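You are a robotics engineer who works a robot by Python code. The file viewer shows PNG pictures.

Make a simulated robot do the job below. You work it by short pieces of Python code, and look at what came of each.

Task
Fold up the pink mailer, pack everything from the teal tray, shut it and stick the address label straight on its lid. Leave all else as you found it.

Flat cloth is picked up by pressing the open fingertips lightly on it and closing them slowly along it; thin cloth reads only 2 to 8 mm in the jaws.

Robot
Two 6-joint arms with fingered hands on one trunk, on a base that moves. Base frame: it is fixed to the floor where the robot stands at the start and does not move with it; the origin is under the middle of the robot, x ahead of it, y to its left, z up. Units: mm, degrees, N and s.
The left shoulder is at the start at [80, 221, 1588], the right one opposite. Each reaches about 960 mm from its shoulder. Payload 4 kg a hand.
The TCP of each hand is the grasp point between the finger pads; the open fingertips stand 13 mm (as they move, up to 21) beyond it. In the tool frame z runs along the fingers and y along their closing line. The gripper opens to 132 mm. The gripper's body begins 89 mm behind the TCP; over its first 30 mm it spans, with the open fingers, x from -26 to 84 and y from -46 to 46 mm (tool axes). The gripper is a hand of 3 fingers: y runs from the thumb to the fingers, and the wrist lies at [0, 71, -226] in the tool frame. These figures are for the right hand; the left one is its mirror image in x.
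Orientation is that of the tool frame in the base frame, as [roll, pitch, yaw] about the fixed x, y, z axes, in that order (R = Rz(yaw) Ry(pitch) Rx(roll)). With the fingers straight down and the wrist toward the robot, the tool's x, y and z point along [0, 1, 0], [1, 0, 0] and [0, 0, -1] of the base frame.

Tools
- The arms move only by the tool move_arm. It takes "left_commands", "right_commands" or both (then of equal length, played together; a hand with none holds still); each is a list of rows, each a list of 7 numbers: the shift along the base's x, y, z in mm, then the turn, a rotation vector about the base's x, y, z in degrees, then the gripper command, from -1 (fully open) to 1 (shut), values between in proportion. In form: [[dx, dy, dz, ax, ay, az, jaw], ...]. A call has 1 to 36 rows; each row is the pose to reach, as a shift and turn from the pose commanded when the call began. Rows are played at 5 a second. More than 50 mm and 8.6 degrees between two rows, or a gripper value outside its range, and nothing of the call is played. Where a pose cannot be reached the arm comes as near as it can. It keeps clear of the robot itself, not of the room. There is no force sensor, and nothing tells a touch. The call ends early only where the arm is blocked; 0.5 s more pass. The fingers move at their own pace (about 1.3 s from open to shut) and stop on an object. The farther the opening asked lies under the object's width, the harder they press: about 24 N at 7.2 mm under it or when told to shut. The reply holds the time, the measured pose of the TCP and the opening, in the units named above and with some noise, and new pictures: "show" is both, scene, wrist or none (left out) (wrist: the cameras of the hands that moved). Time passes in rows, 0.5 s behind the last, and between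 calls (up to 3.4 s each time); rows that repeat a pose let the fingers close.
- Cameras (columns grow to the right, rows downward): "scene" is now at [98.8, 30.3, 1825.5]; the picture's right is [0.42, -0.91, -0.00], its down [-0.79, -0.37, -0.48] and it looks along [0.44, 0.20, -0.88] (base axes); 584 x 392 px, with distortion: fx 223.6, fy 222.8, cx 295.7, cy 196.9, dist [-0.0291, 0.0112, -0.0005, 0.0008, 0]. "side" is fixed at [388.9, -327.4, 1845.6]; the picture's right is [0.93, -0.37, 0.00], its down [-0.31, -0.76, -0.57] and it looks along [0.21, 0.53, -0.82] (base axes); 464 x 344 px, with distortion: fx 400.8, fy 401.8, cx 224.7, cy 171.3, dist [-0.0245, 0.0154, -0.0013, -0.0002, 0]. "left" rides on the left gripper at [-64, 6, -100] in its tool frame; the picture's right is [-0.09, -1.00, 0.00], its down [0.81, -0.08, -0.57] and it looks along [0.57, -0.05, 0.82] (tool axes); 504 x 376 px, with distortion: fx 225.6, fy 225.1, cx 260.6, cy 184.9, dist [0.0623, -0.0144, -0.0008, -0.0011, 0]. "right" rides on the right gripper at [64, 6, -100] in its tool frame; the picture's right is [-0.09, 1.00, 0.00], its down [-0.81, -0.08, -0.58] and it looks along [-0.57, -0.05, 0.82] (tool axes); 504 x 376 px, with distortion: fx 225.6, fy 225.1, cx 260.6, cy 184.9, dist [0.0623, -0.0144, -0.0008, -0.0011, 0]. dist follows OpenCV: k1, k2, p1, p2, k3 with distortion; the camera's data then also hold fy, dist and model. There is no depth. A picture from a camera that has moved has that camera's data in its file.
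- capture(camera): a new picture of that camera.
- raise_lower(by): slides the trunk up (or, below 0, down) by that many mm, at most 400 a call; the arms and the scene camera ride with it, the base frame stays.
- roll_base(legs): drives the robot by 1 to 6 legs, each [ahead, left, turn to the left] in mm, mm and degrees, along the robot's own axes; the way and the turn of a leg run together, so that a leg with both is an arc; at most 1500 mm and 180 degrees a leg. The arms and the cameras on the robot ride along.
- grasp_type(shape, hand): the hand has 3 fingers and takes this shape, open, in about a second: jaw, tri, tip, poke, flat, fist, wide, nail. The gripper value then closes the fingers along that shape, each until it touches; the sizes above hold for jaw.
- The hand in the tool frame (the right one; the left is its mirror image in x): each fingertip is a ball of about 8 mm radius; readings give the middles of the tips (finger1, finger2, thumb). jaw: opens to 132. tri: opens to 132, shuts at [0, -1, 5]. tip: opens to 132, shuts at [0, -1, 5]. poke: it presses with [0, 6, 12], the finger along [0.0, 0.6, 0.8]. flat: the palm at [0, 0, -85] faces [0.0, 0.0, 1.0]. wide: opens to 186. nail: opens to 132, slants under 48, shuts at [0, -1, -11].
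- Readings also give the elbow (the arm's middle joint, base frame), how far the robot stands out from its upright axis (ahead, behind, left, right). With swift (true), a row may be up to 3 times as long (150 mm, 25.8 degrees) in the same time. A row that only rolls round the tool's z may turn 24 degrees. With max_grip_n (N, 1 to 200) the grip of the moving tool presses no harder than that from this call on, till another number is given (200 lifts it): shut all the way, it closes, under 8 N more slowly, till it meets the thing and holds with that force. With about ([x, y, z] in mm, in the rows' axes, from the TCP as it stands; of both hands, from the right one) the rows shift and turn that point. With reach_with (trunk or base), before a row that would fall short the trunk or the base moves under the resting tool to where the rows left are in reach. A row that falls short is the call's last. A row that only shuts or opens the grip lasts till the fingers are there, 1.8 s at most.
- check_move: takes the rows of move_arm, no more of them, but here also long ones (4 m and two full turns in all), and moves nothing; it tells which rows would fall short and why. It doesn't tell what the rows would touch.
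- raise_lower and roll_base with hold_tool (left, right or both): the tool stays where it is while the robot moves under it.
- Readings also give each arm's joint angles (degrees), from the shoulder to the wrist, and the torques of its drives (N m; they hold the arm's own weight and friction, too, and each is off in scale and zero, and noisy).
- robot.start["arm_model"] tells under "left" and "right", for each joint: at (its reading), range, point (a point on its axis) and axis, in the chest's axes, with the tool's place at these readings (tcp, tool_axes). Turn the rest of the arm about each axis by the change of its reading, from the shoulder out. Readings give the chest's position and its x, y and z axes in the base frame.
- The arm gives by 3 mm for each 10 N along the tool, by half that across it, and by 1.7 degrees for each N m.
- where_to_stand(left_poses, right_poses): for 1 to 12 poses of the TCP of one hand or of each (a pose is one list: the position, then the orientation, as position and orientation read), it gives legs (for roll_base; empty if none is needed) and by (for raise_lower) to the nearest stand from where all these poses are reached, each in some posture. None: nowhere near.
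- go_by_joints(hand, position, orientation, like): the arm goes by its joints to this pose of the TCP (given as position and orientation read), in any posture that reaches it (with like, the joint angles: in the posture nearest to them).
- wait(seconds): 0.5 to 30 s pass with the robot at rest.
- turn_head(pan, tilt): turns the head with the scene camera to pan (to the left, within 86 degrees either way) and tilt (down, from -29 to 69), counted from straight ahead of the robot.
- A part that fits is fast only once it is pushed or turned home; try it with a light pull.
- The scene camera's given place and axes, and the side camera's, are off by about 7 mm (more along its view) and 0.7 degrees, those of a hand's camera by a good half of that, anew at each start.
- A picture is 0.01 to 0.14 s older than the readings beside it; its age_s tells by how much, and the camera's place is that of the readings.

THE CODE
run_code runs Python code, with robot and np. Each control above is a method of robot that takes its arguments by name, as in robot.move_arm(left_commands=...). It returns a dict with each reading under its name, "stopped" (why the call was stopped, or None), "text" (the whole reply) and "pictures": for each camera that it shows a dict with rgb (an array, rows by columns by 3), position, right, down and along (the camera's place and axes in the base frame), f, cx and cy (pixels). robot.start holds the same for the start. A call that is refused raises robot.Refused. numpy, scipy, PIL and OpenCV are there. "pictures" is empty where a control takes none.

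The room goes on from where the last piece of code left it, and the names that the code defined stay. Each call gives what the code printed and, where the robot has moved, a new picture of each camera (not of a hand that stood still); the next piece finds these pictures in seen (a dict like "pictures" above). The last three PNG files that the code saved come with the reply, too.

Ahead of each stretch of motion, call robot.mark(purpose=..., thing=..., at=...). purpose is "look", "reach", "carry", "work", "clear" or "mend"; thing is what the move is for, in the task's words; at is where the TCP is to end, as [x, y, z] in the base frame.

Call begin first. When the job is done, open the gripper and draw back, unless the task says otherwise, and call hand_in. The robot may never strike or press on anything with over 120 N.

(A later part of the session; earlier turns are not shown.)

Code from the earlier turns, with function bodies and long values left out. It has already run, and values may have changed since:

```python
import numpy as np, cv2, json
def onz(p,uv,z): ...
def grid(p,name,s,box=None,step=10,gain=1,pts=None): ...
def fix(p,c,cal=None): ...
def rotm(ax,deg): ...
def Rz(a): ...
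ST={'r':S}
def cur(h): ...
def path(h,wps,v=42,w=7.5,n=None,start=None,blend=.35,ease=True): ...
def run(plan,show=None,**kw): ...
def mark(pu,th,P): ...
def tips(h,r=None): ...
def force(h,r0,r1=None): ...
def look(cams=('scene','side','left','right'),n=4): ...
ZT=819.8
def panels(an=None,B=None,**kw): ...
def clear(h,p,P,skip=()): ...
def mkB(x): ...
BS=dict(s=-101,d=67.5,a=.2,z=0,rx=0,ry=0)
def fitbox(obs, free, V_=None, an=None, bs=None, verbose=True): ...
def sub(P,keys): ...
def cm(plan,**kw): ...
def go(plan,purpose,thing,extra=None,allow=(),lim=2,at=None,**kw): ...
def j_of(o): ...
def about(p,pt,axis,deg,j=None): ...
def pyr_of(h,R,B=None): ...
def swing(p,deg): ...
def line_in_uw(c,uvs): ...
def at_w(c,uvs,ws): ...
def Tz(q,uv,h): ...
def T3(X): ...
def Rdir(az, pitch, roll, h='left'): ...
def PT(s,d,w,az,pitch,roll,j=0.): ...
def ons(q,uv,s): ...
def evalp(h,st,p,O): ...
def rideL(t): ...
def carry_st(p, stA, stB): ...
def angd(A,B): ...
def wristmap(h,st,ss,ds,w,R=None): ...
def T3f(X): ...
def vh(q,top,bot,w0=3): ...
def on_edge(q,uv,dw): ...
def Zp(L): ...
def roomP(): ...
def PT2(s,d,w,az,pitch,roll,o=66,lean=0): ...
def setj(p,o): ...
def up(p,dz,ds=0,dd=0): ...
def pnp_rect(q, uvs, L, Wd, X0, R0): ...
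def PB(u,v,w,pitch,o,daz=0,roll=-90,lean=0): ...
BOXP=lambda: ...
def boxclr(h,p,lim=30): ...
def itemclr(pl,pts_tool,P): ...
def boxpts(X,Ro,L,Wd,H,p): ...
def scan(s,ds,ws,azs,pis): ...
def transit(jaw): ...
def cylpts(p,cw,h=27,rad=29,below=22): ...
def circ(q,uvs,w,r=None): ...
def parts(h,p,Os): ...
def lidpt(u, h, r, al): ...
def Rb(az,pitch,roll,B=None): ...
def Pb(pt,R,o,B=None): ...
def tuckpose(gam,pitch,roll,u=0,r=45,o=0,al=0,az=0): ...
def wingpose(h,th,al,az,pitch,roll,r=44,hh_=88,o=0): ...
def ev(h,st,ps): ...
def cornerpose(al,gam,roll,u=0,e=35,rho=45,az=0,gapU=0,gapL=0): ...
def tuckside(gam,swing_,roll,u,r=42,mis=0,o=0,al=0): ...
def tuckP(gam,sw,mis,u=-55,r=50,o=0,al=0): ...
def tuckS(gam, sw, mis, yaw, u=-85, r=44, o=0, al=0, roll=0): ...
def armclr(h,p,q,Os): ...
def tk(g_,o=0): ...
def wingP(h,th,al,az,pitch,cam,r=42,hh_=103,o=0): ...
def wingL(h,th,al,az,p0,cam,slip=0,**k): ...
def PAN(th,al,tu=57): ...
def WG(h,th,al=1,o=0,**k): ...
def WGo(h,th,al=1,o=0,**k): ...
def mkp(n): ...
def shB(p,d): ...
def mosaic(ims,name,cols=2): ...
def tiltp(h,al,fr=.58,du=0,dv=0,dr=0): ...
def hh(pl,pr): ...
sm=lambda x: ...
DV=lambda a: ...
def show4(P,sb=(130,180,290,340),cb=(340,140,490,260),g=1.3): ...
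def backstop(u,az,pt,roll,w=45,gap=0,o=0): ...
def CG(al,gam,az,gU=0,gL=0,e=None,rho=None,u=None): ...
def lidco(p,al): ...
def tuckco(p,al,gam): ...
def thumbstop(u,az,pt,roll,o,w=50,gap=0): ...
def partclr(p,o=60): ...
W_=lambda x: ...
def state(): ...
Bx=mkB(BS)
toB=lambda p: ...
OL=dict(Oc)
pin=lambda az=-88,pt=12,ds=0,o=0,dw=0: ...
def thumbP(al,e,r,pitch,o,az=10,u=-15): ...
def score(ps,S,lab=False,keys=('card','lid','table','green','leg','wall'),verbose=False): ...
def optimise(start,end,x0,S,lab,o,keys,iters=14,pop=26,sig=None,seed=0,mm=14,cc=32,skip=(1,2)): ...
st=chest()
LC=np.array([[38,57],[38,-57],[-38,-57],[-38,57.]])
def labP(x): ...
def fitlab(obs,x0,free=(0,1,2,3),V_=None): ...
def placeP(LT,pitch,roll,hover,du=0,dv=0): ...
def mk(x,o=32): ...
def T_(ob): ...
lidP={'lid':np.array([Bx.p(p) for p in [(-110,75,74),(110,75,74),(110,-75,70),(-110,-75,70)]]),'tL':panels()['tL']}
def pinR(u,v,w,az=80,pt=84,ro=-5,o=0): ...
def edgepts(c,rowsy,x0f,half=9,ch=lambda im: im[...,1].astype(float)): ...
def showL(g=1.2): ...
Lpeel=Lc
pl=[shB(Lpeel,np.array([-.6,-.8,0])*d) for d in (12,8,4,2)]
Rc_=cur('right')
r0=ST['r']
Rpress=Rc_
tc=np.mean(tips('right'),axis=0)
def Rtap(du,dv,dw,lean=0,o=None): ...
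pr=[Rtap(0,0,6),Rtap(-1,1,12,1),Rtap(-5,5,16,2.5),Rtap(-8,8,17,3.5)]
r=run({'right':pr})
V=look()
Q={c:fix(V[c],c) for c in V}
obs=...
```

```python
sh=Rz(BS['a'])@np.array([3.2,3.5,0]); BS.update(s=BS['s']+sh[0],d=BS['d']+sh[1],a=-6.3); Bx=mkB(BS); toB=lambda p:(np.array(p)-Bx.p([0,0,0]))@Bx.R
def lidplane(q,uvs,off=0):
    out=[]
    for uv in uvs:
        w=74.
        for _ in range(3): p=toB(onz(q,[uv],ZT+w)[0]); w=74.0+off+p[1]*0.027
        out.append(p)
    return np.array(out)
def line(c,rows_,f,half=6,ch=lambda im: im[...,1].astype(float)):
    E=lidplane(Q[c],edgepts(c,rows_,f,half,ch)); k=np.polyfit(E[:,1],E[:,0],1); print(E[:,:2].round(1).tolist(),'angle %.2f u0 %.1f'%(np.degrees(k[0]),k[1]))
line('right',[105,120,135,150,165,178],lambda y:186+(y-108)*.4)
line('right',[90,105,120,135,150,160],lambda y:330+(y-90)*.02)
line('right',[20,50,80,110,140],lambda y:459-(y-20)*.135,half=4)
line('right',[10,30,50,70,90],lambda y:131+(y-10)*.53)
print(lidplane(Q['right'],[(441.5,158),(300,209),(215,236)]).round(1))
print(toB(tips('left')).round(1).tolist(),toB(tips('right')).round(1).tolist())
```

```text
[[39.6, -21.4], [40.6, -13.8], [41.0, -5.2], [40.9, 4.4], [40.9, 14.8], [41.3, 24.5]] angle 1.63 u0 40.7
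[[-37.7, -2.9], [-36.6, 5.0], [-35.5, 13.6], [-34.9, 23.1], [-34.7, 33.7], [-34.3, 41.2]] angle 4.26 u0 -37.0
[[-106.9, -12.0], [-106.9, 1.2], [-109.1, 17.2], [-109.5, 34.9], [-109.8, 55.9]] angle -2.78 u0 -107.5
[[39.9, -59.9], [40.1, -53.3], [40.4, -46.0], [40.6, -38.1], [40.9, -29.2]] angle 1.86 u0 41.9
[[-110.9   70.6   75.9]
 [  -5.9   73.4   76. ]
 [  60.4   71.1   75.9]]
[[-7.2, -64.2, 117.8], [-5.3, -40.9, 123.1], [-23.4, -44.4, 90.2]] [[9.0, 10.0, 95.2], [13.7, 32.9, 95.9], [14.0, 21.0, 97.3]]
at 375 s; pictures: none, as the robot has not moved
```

```python
Rc_=cur('right'); Lc=cur('left'); r0=ST['r']
pr=[shB(Rc_,d) for d in [(1,-4,-1),(2.5,-11,-4),(3,-14,-9),(3,-14,-14),(3,-14,-17.5)]]
print(ev('right',st,pr)[0],[hh(Lc,p)[:4] for p in pr][-1])
pl=[shB(Lc,(-d,-d*.15,0)) for d in (2,6,10,13,16,19,22,24)]
plan={'right':pr+[pr[-1]]*len(pl),'left':[Lc]*len(pr)+pl}
assert 'every row is in reach' in cm(plan)
mark('work','address label',pr[-1][0]); r=run({'right':pr})
print('R force',force('right',r0)[0].round(1),toB(tips('right')).round(1).tolist()); r0=ST['r']
mark('clear','address label',pl[-1][0]); r=run({'left':pl})
print('R force',force('right',r0)[0].round(1),toB(tips('left')).round(1).tolist(),r['left_fingertips'])
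GOAL=np.array([Bx.p([u+3+v*.026,v-6,74+v*0.027]) for u,v in LC])
V=look(); showL(1.1)
```

```text
[3, 3, 3, 4, 4] (20, 'wrist', np.float64(62.0), 'arm')
right T [-341.9  118.9  906.1] err [-1.3 -0.6  6.8] rot 0.4 open 0.0 q [   0.   24.   94.  -33. -111. -110.]
R force [  0.1   0.2 -17.7] [[12.2, -5.8, 82.9], [16.5, 16.9, 84.2], [16.8, 5.0, 85.5]]
left T [-407.2   68.5  928.1] err [ 1.4  1.3 -0.7] rot 0.2 open 17.7 q [-38.  15. 100.   4. -90. -41.]
R force [ 0.9  0.  -1. ] [[-31.3, -68.0, 117.4], [-29.4, -44.7, 122.7], [-47.5, -47.6, 91.2]] [[-12.5, 16.7, 5.3], [11.5, 16.7, 5.2], [0.1, -17.9, 3.8]]
at 379 s; pictures: scene, right, left, side, m1.png, a.png, b.png
```

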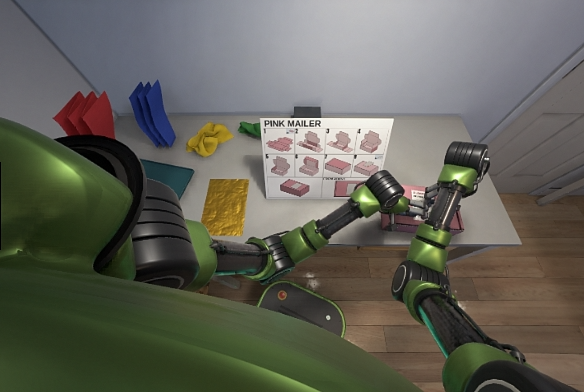

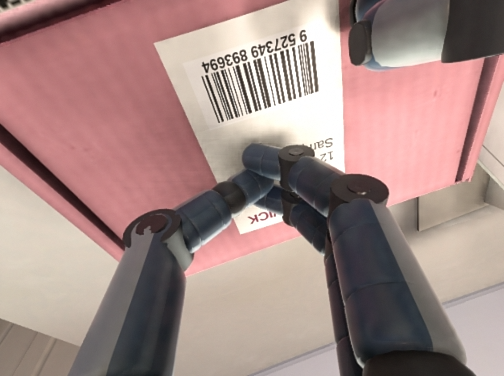

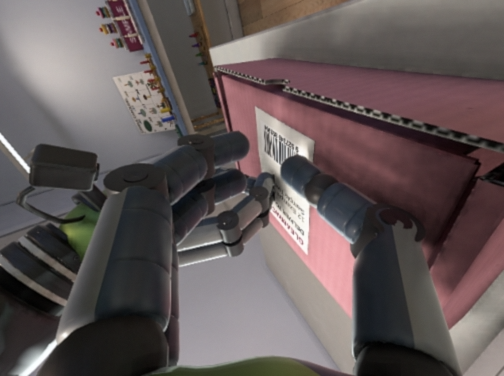

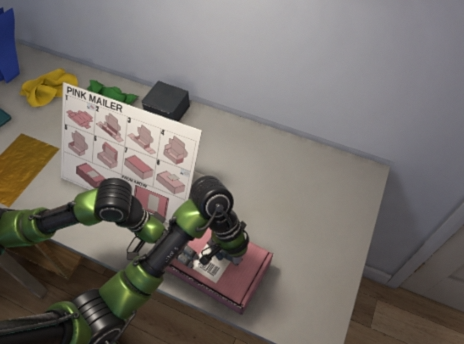

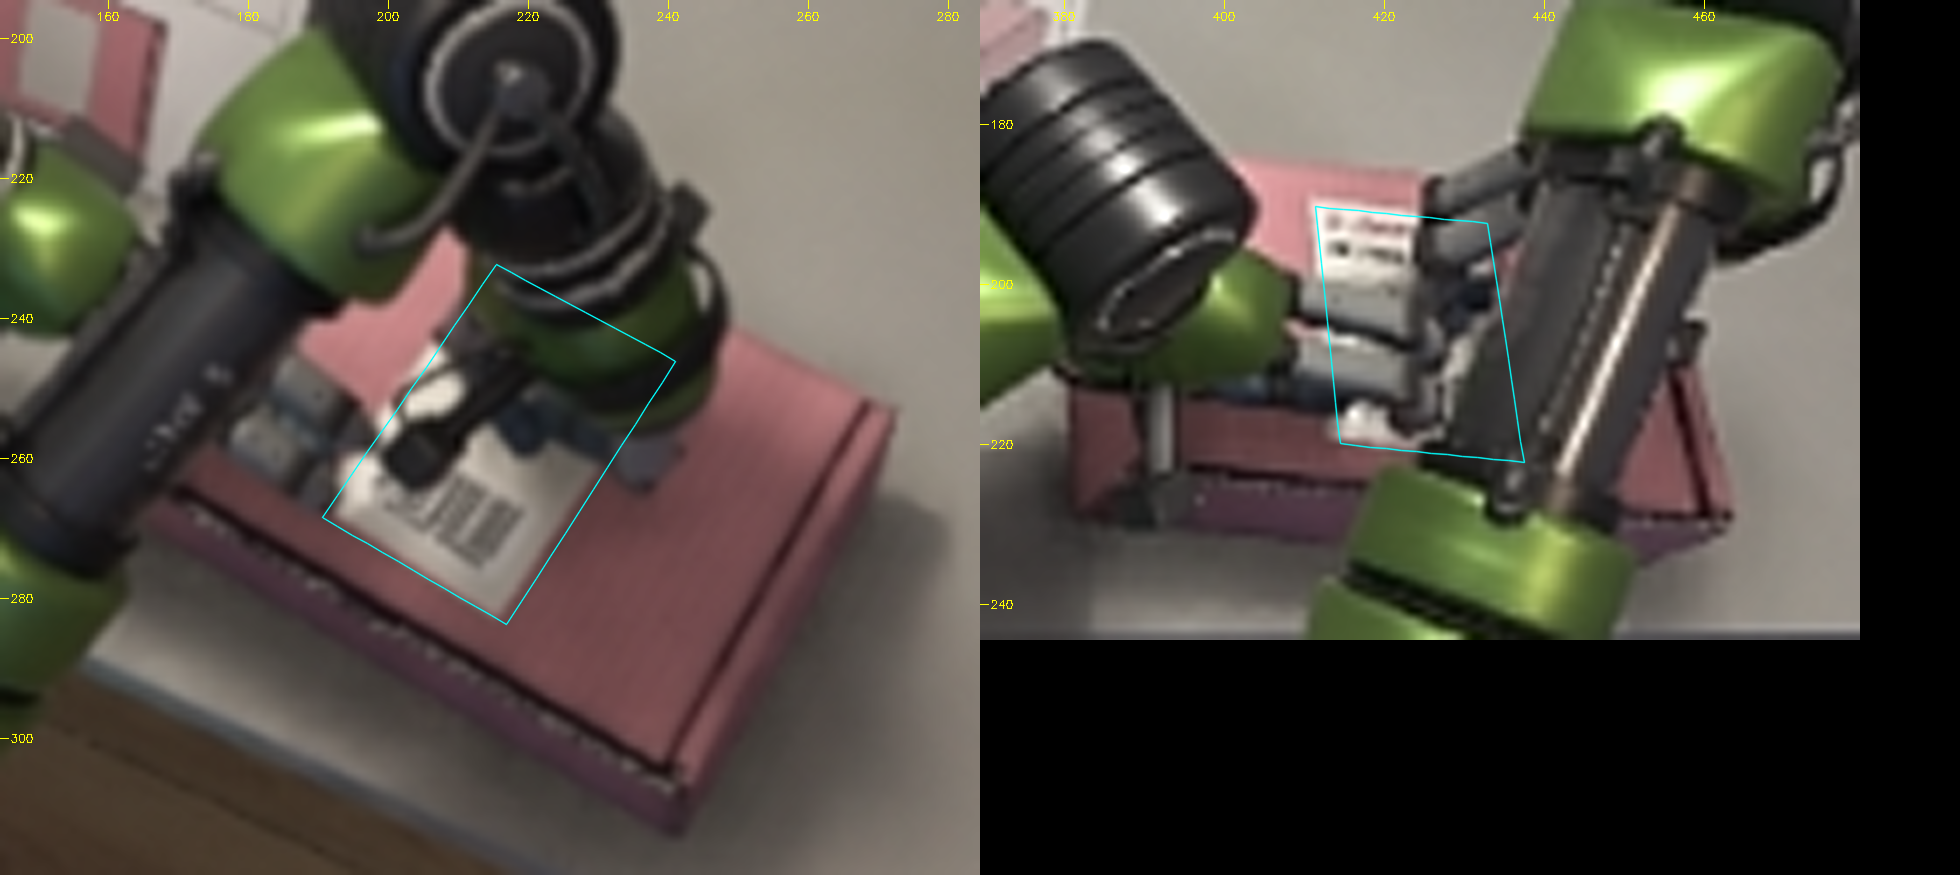

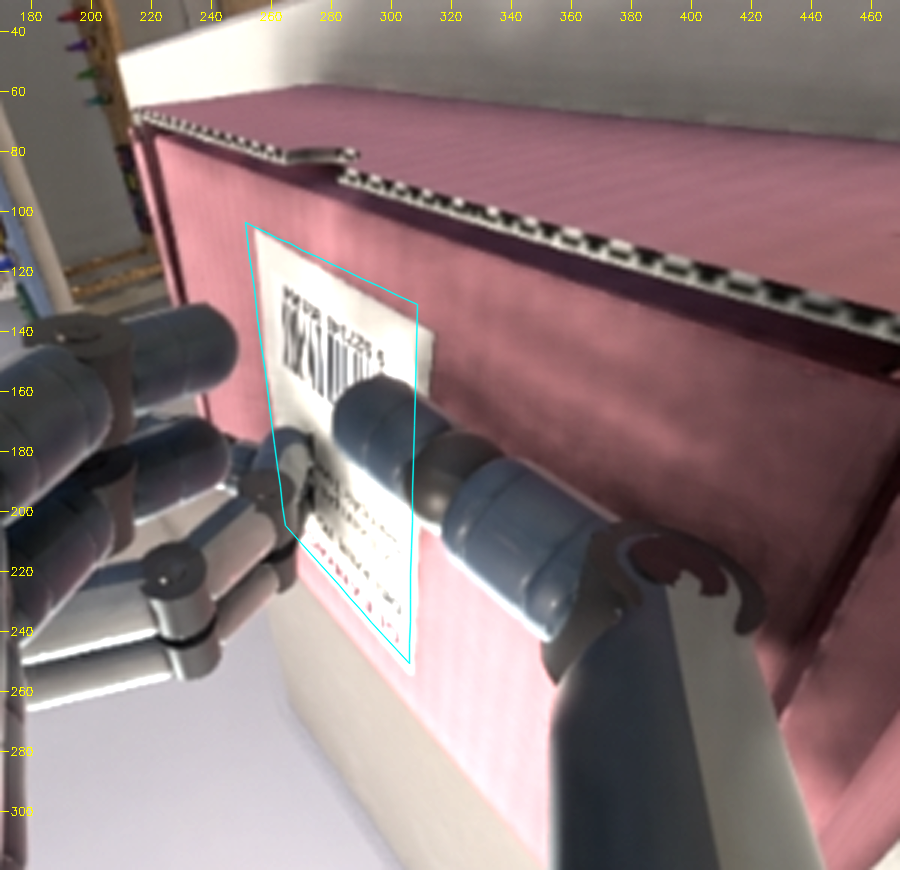

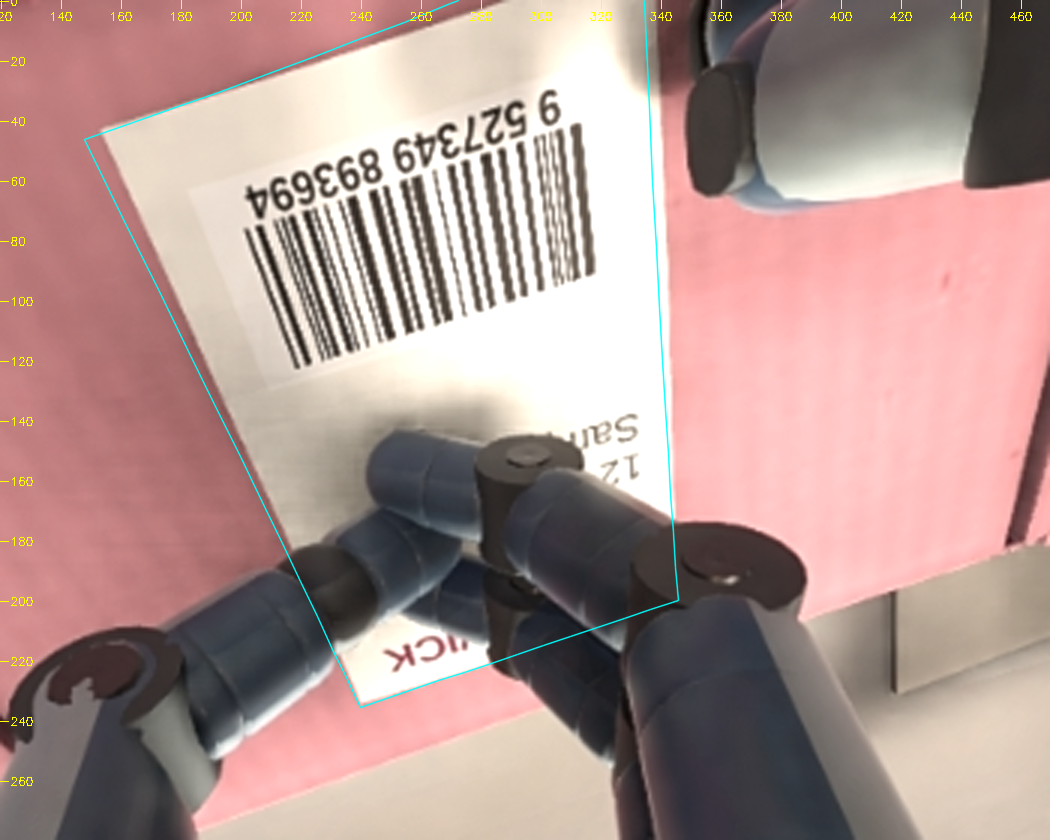

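```python
Lc=cur('left'); Rc_=cur('right')
Lend=Pb([-190,-75,150],Rb(-88,18,14),70)
pl=path('left',[setj(shB(Lc,[-35,-4,10]),24),Lend],v=30,w=6)
def wipe(v,o,over,u=1.5):
    R=rotm(Bx.R[:,0],1.5)@Rb(89,89.3,0); c=np.array([u+v*.026,v,84.3+(v-5)*.027-over-1.0])
    return (Bx.p(c)-R@np.array([0,0,4.7]),R,j_of(o))
up1=shB(Rc_,[0,0,9]); 
pr=[up1,shB(Rc_,[0,-1,16])]+path('right',[wipe(-48,46,-11)],v=16,w=4,start=shB(Rc_,[0,-1,16]))+[wipe(-48,46,-4),wipe(-48,46,1),wipe(-48,46,4)]+[wipe(v,46,4) for v in (-44,-35,-23,-11,1,13,24,33,37)]
m,q_=ev('right',st,pr); print(m); print(ev('left',st,pl)[0],[hh(pl[min(i,len(pl)-1)],p)[0] for i,p in enumerate(pr)],min(evalp('left',st,p,OL)[1] for p in pl),[round(min(clear('left',p,lidP).values())) for p in pl])
print([toB(pr[-1][0]+pr[-1][1]@np.array(t)).round(1).tolist() for t in [(12,31,5),(-12,31,5),(0,-32,4)]],[toB(pr[-10][0]+pr[-10][1]@np.array(t)).round(1).tolist() for t in [(12,31,5),(-12,31,5),(0,-32,4)]])
print(cm({'right':pr,'left':pl}).split('\n')[0])
```

```text
[3, 2, 3, 4, 5, 6, 7, 7, 8, 9, 9, 9, 9, 10, 10, 10, 11, 11, 12, 12]
[23, 21, 21, 22, 22, 21, 20] [38, 45, 52, 58, 64, 67, 69, 69, 68, 66, 65, 64, 60, 56, 53, 51, 51, 48, 45, 45] 80 [8, 10, 16, 27, 49, 67, 76]
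[[-28.7, 25.5, 79.9], [-28.3, 49.5, 80.6], [34.5, 36.4, 80.5]] [[-31.0, -59.5, 77.6], [-30.5, -35.5, 78.3], [32.3, -48.6, 78.2]]
every row is in reach
at 379 s; pictures: scene, side
```

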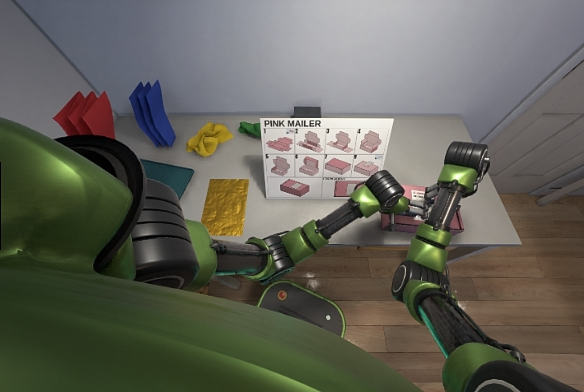

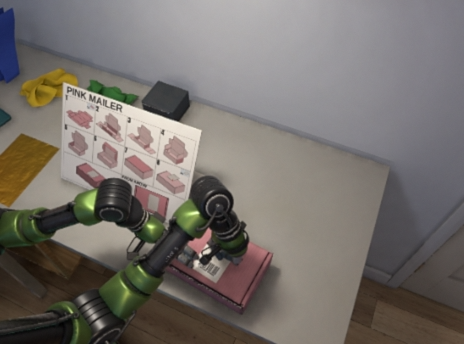

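```python
r0=ST['r']; mark('work','address label',pr[-1][0]); r=run({'right':pr,'left':pl})
print('R force vs 17 N press',force('right',r0)[0].round(1),toB(tips('right')).round(1).tolist())
V=look(); showL(1.0)
```

```text
right T [-352.8  151.9  910.5] err [-0.2  0.2  5.8] rot 0.5 open 46.4 q [  -6.   25.   93.  -40. -103. -115.]
left T [-560.    62.9  972.2] err [ 1.2 -0.2  0.9] rot 0.2 open 69.8 q [-23.  -6. 127.  17. -91. -51.]
R force vs 17 N press [-0.8  3.3  7.2] [[-29.0, 25.4, 85.9], [-28.4, 50.1, 86.0], [33.8, 36.2, 86.7]]
at 383 s; pictures: scene, right, left, side, m1.png, a.png, b.png
```

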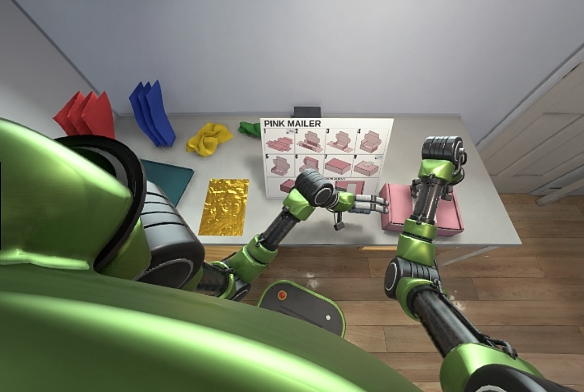

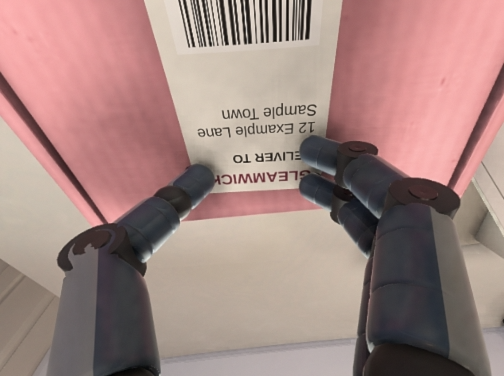

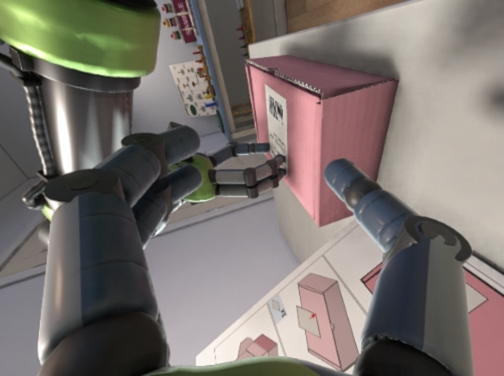

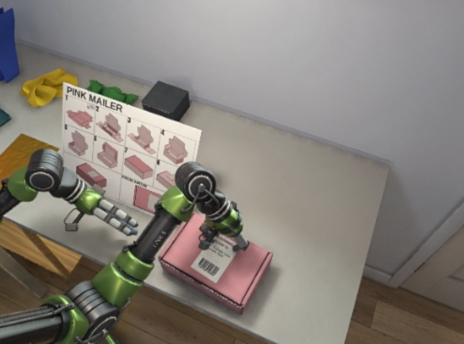

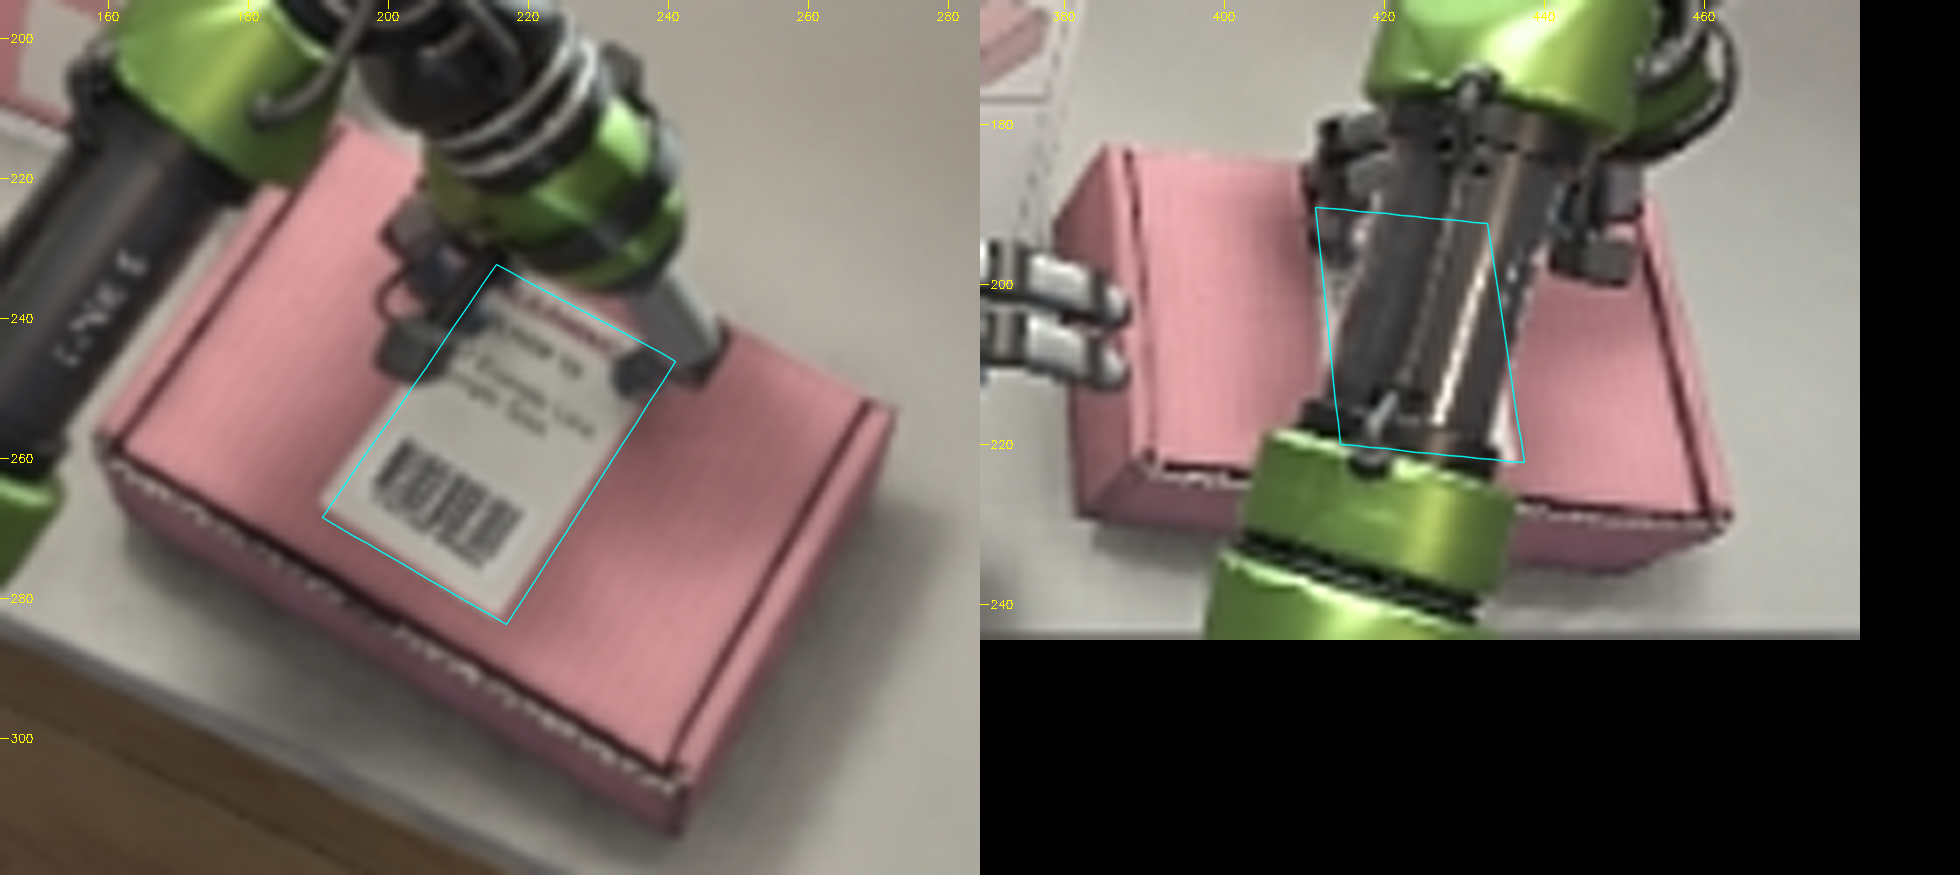

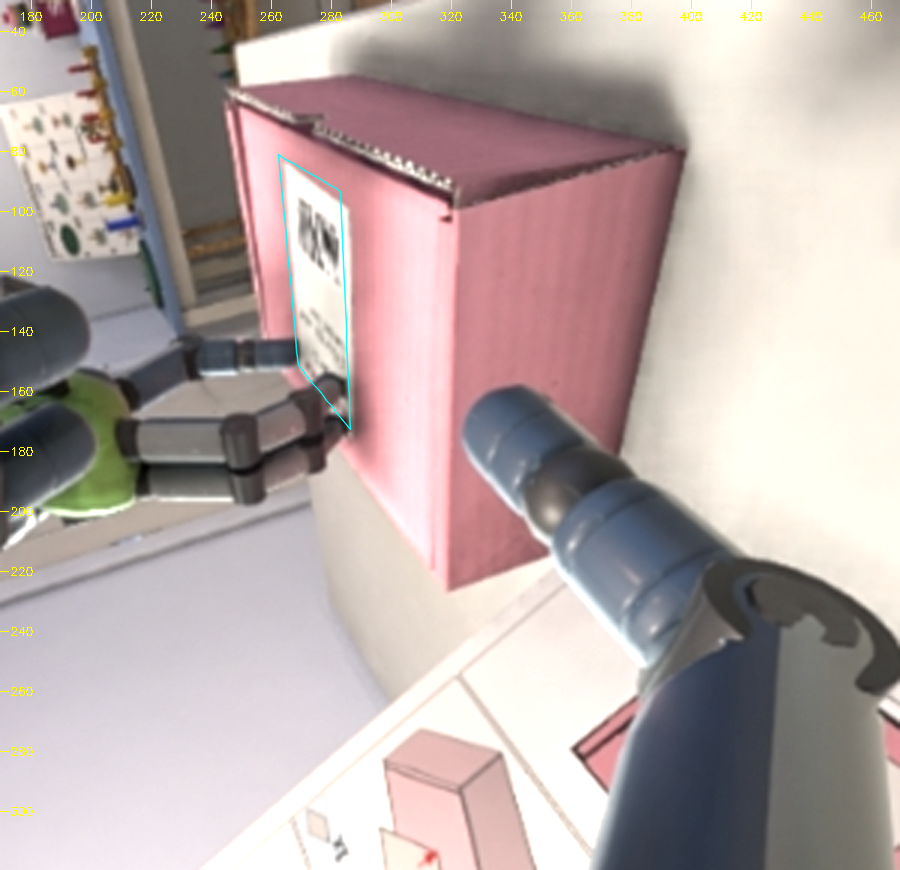

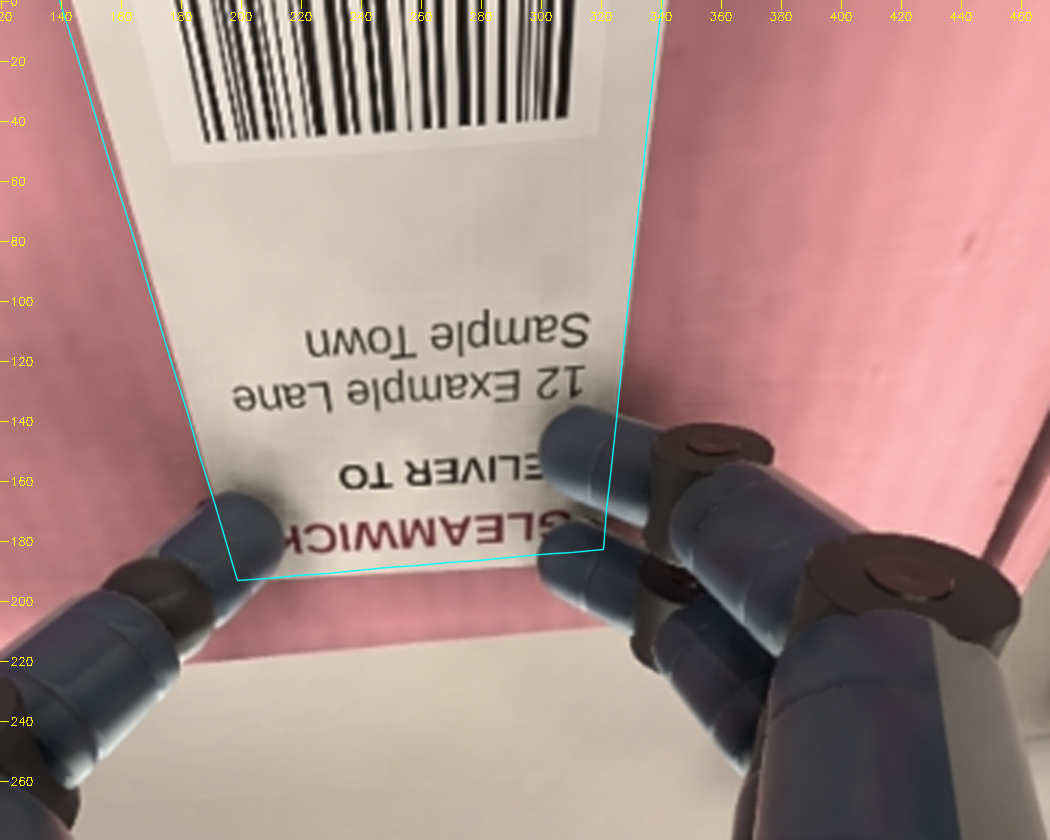

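```python
pr=[wipe(37,32,3),wipe(36,18,3),wipe(32,7,3.5)]+[wipe(v,7,3.5) for v in (23,11,-1,-13,-25,-36,-44,-47)]
assert 'every row is in reach' in cm({'right':pr})
mark('work','address label',pr[-1][0]); r=run({'right':pr})
print(toB(tips('right')).round(1).tolist())
Rc_=cur('right'); Rend=Pb([215,-75,175],Rb(58,32,-28),80)
pr=[shB(Rc_,[0,0,8])]+path('right',[setj(shB(Rc_,[14,-2,40]),20),Rend],v=34,w=7.5,start=shB(Rc_,[0,0,8]))
print(ev('right',st,pr)[0],[round(min(clear('right',p,sub(panels(),['lid','tR'])).values())) for p in pr])
r=go({'right':pr},'clear','address label')
V=look(n=6)
grid(V['side'],'g1.png',9,(150,200,280,320),10,1.15)
grid(V['right'],'g2.png',4,(150,0,420,170),20,1.0)
grid(V['left'],'g3.png',5,(220,30,420,240),20,1.1)
```

```text
right T [-364.7   70.7  907.8] err [0.9 1.9 4.9] rot 0.4 open 5.5 q [  -4.   13.  110.  -40. -106. -119.]
[[-14.0, -56.3, 80.9], [-11.7, -32.4, 82.8], [12.5, -45.6, 83.5]]
[8, 7, 5, 5, 5, 5, 5, 6, 7, 8, 8] [3, 19, 36, 42, 44, 50, 65, 85, 107, 124, 131]
right 11 rows, margin [ 64.  80.  35. 124.   5.  45.] end [  43.   37.   78.   28. -107. -127.] | 
   hand-hand 66@0
right T [-148.9   12.9  998.3] err [-0.4 -2.3  0.9] rot 0.2 open 81.7 q [  43.   36.   80.   28. -108. -127.]
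at 389 s; pictures: scene, right, side, g1.png, g2.png, g3.png
```

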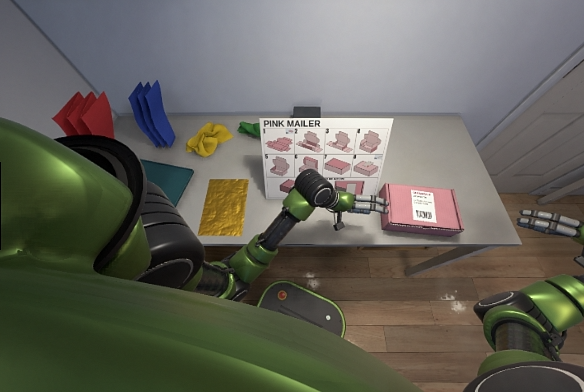

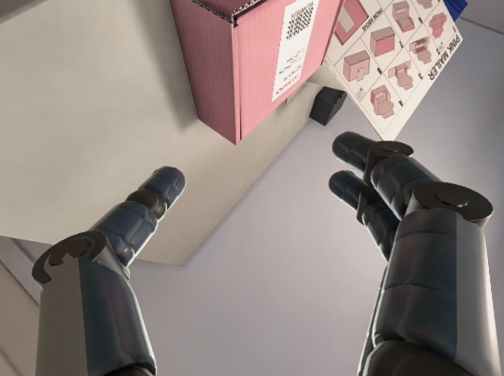

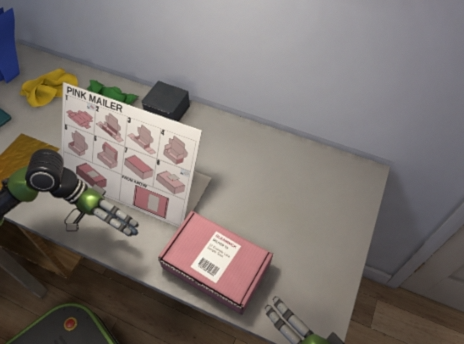

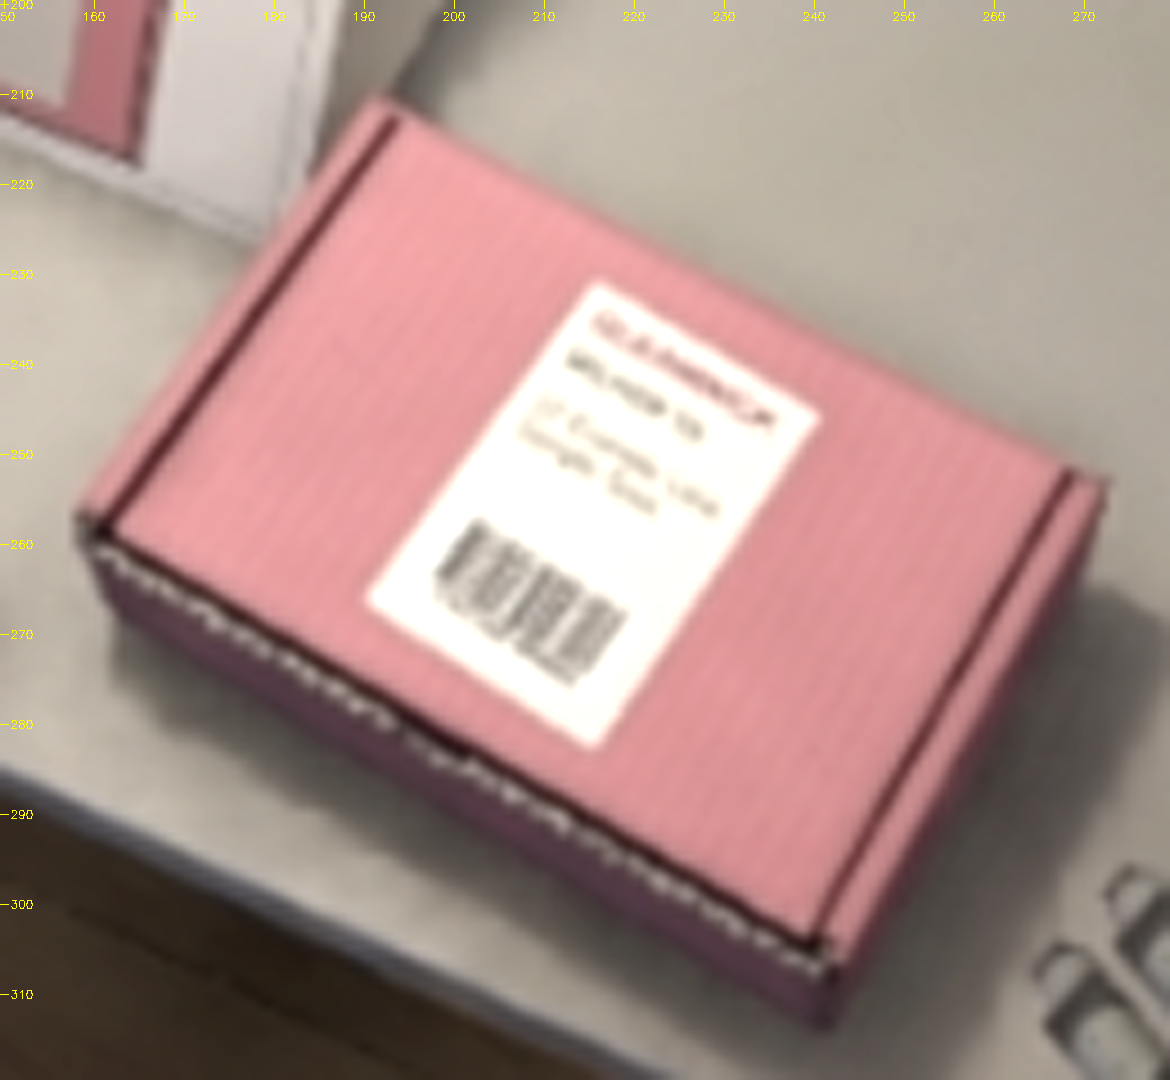

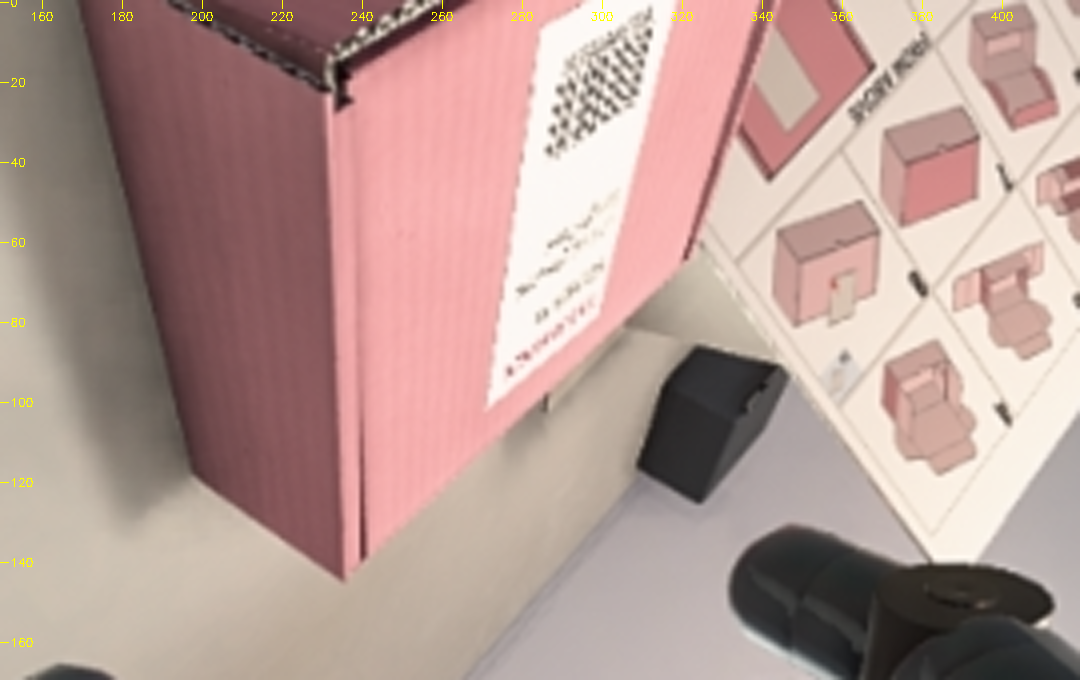

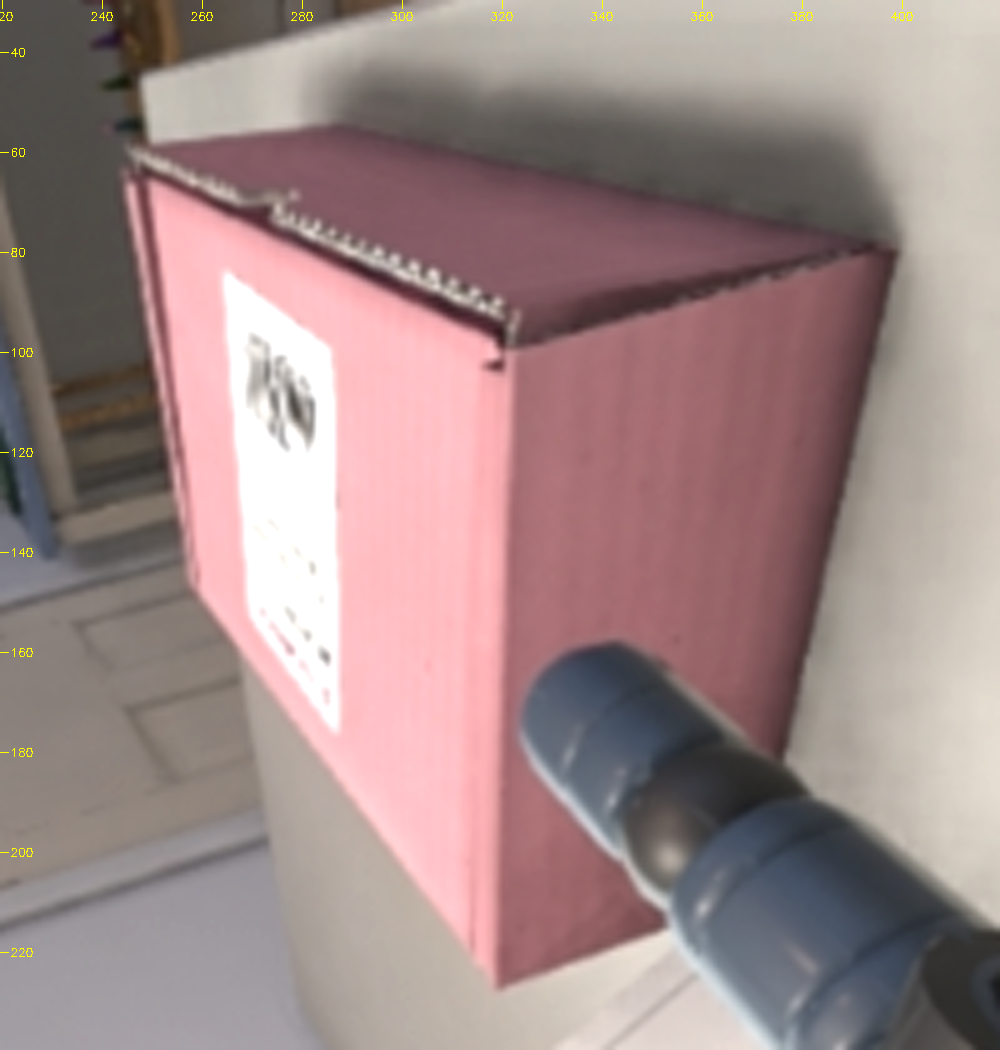

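```python
from PIL import Image
outs=[]
for cam in ["scene","side"]:
    r=robot.capture(camera=cam)
    p=r["pictures"][cam]
    im=Image.fromarray(np.asarray(p["rgb"]).astype(np.uint8))
    im=im.resize((im.width*2,im.height*2),Image.LANCZOS)
    im.save(f"final_{cam}.png")
ims=[]
for cam in ["left","right"]:
    r=robot.capture(camera=cam)
    ims.append(np.asarray(r["pictures"][cam]["rgb"]).astype(np.uint8))
Image.fromarray(np.hstack(ims)).save("final_hands.png")
print(r["text"][:1500])
```

```text
taken
at 389 s; pictures: final_scene.png, final_side.png, final_hands.png
```

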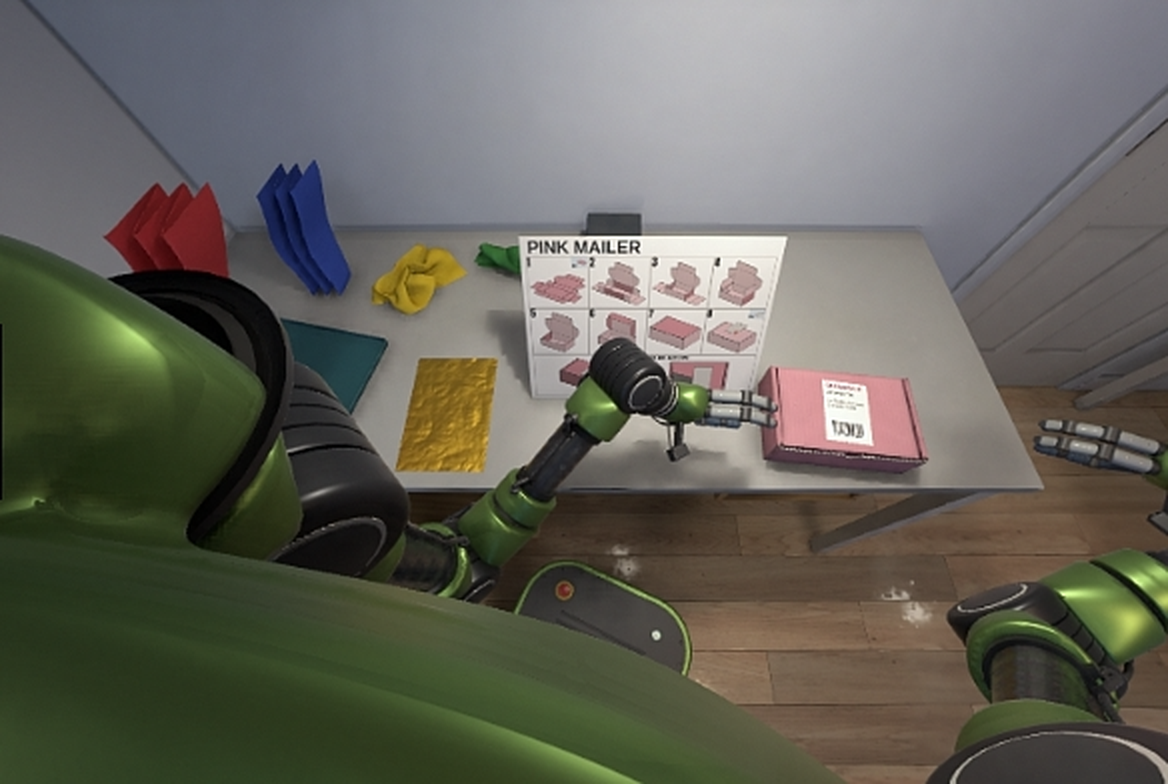

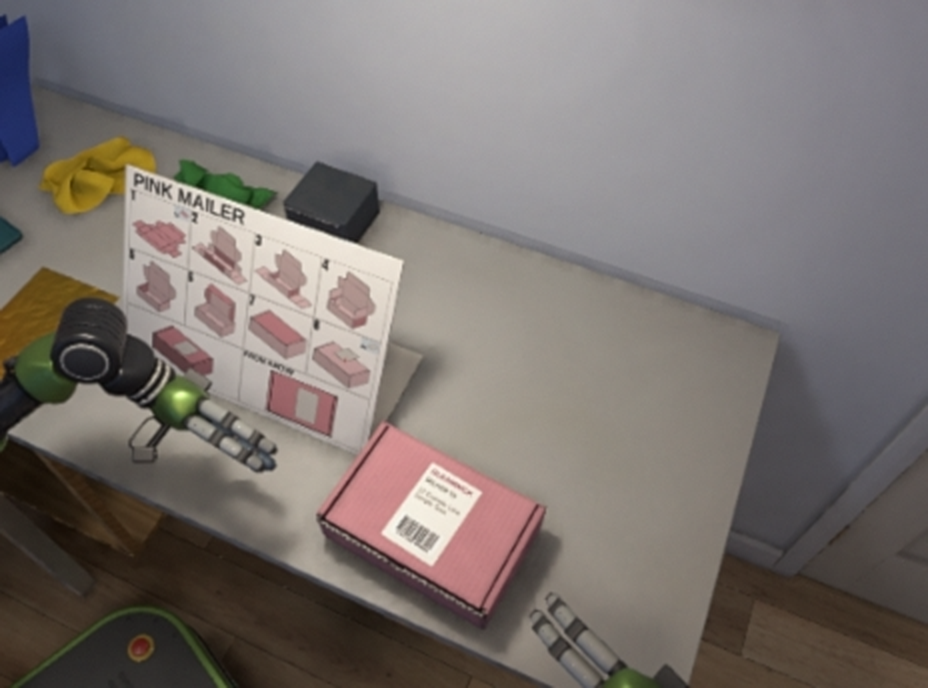

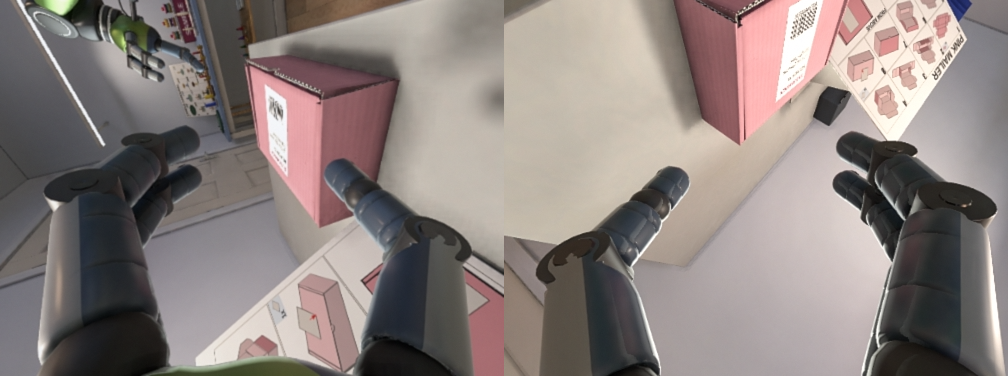

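Request:
hand_in()

```text
Handed in.
```

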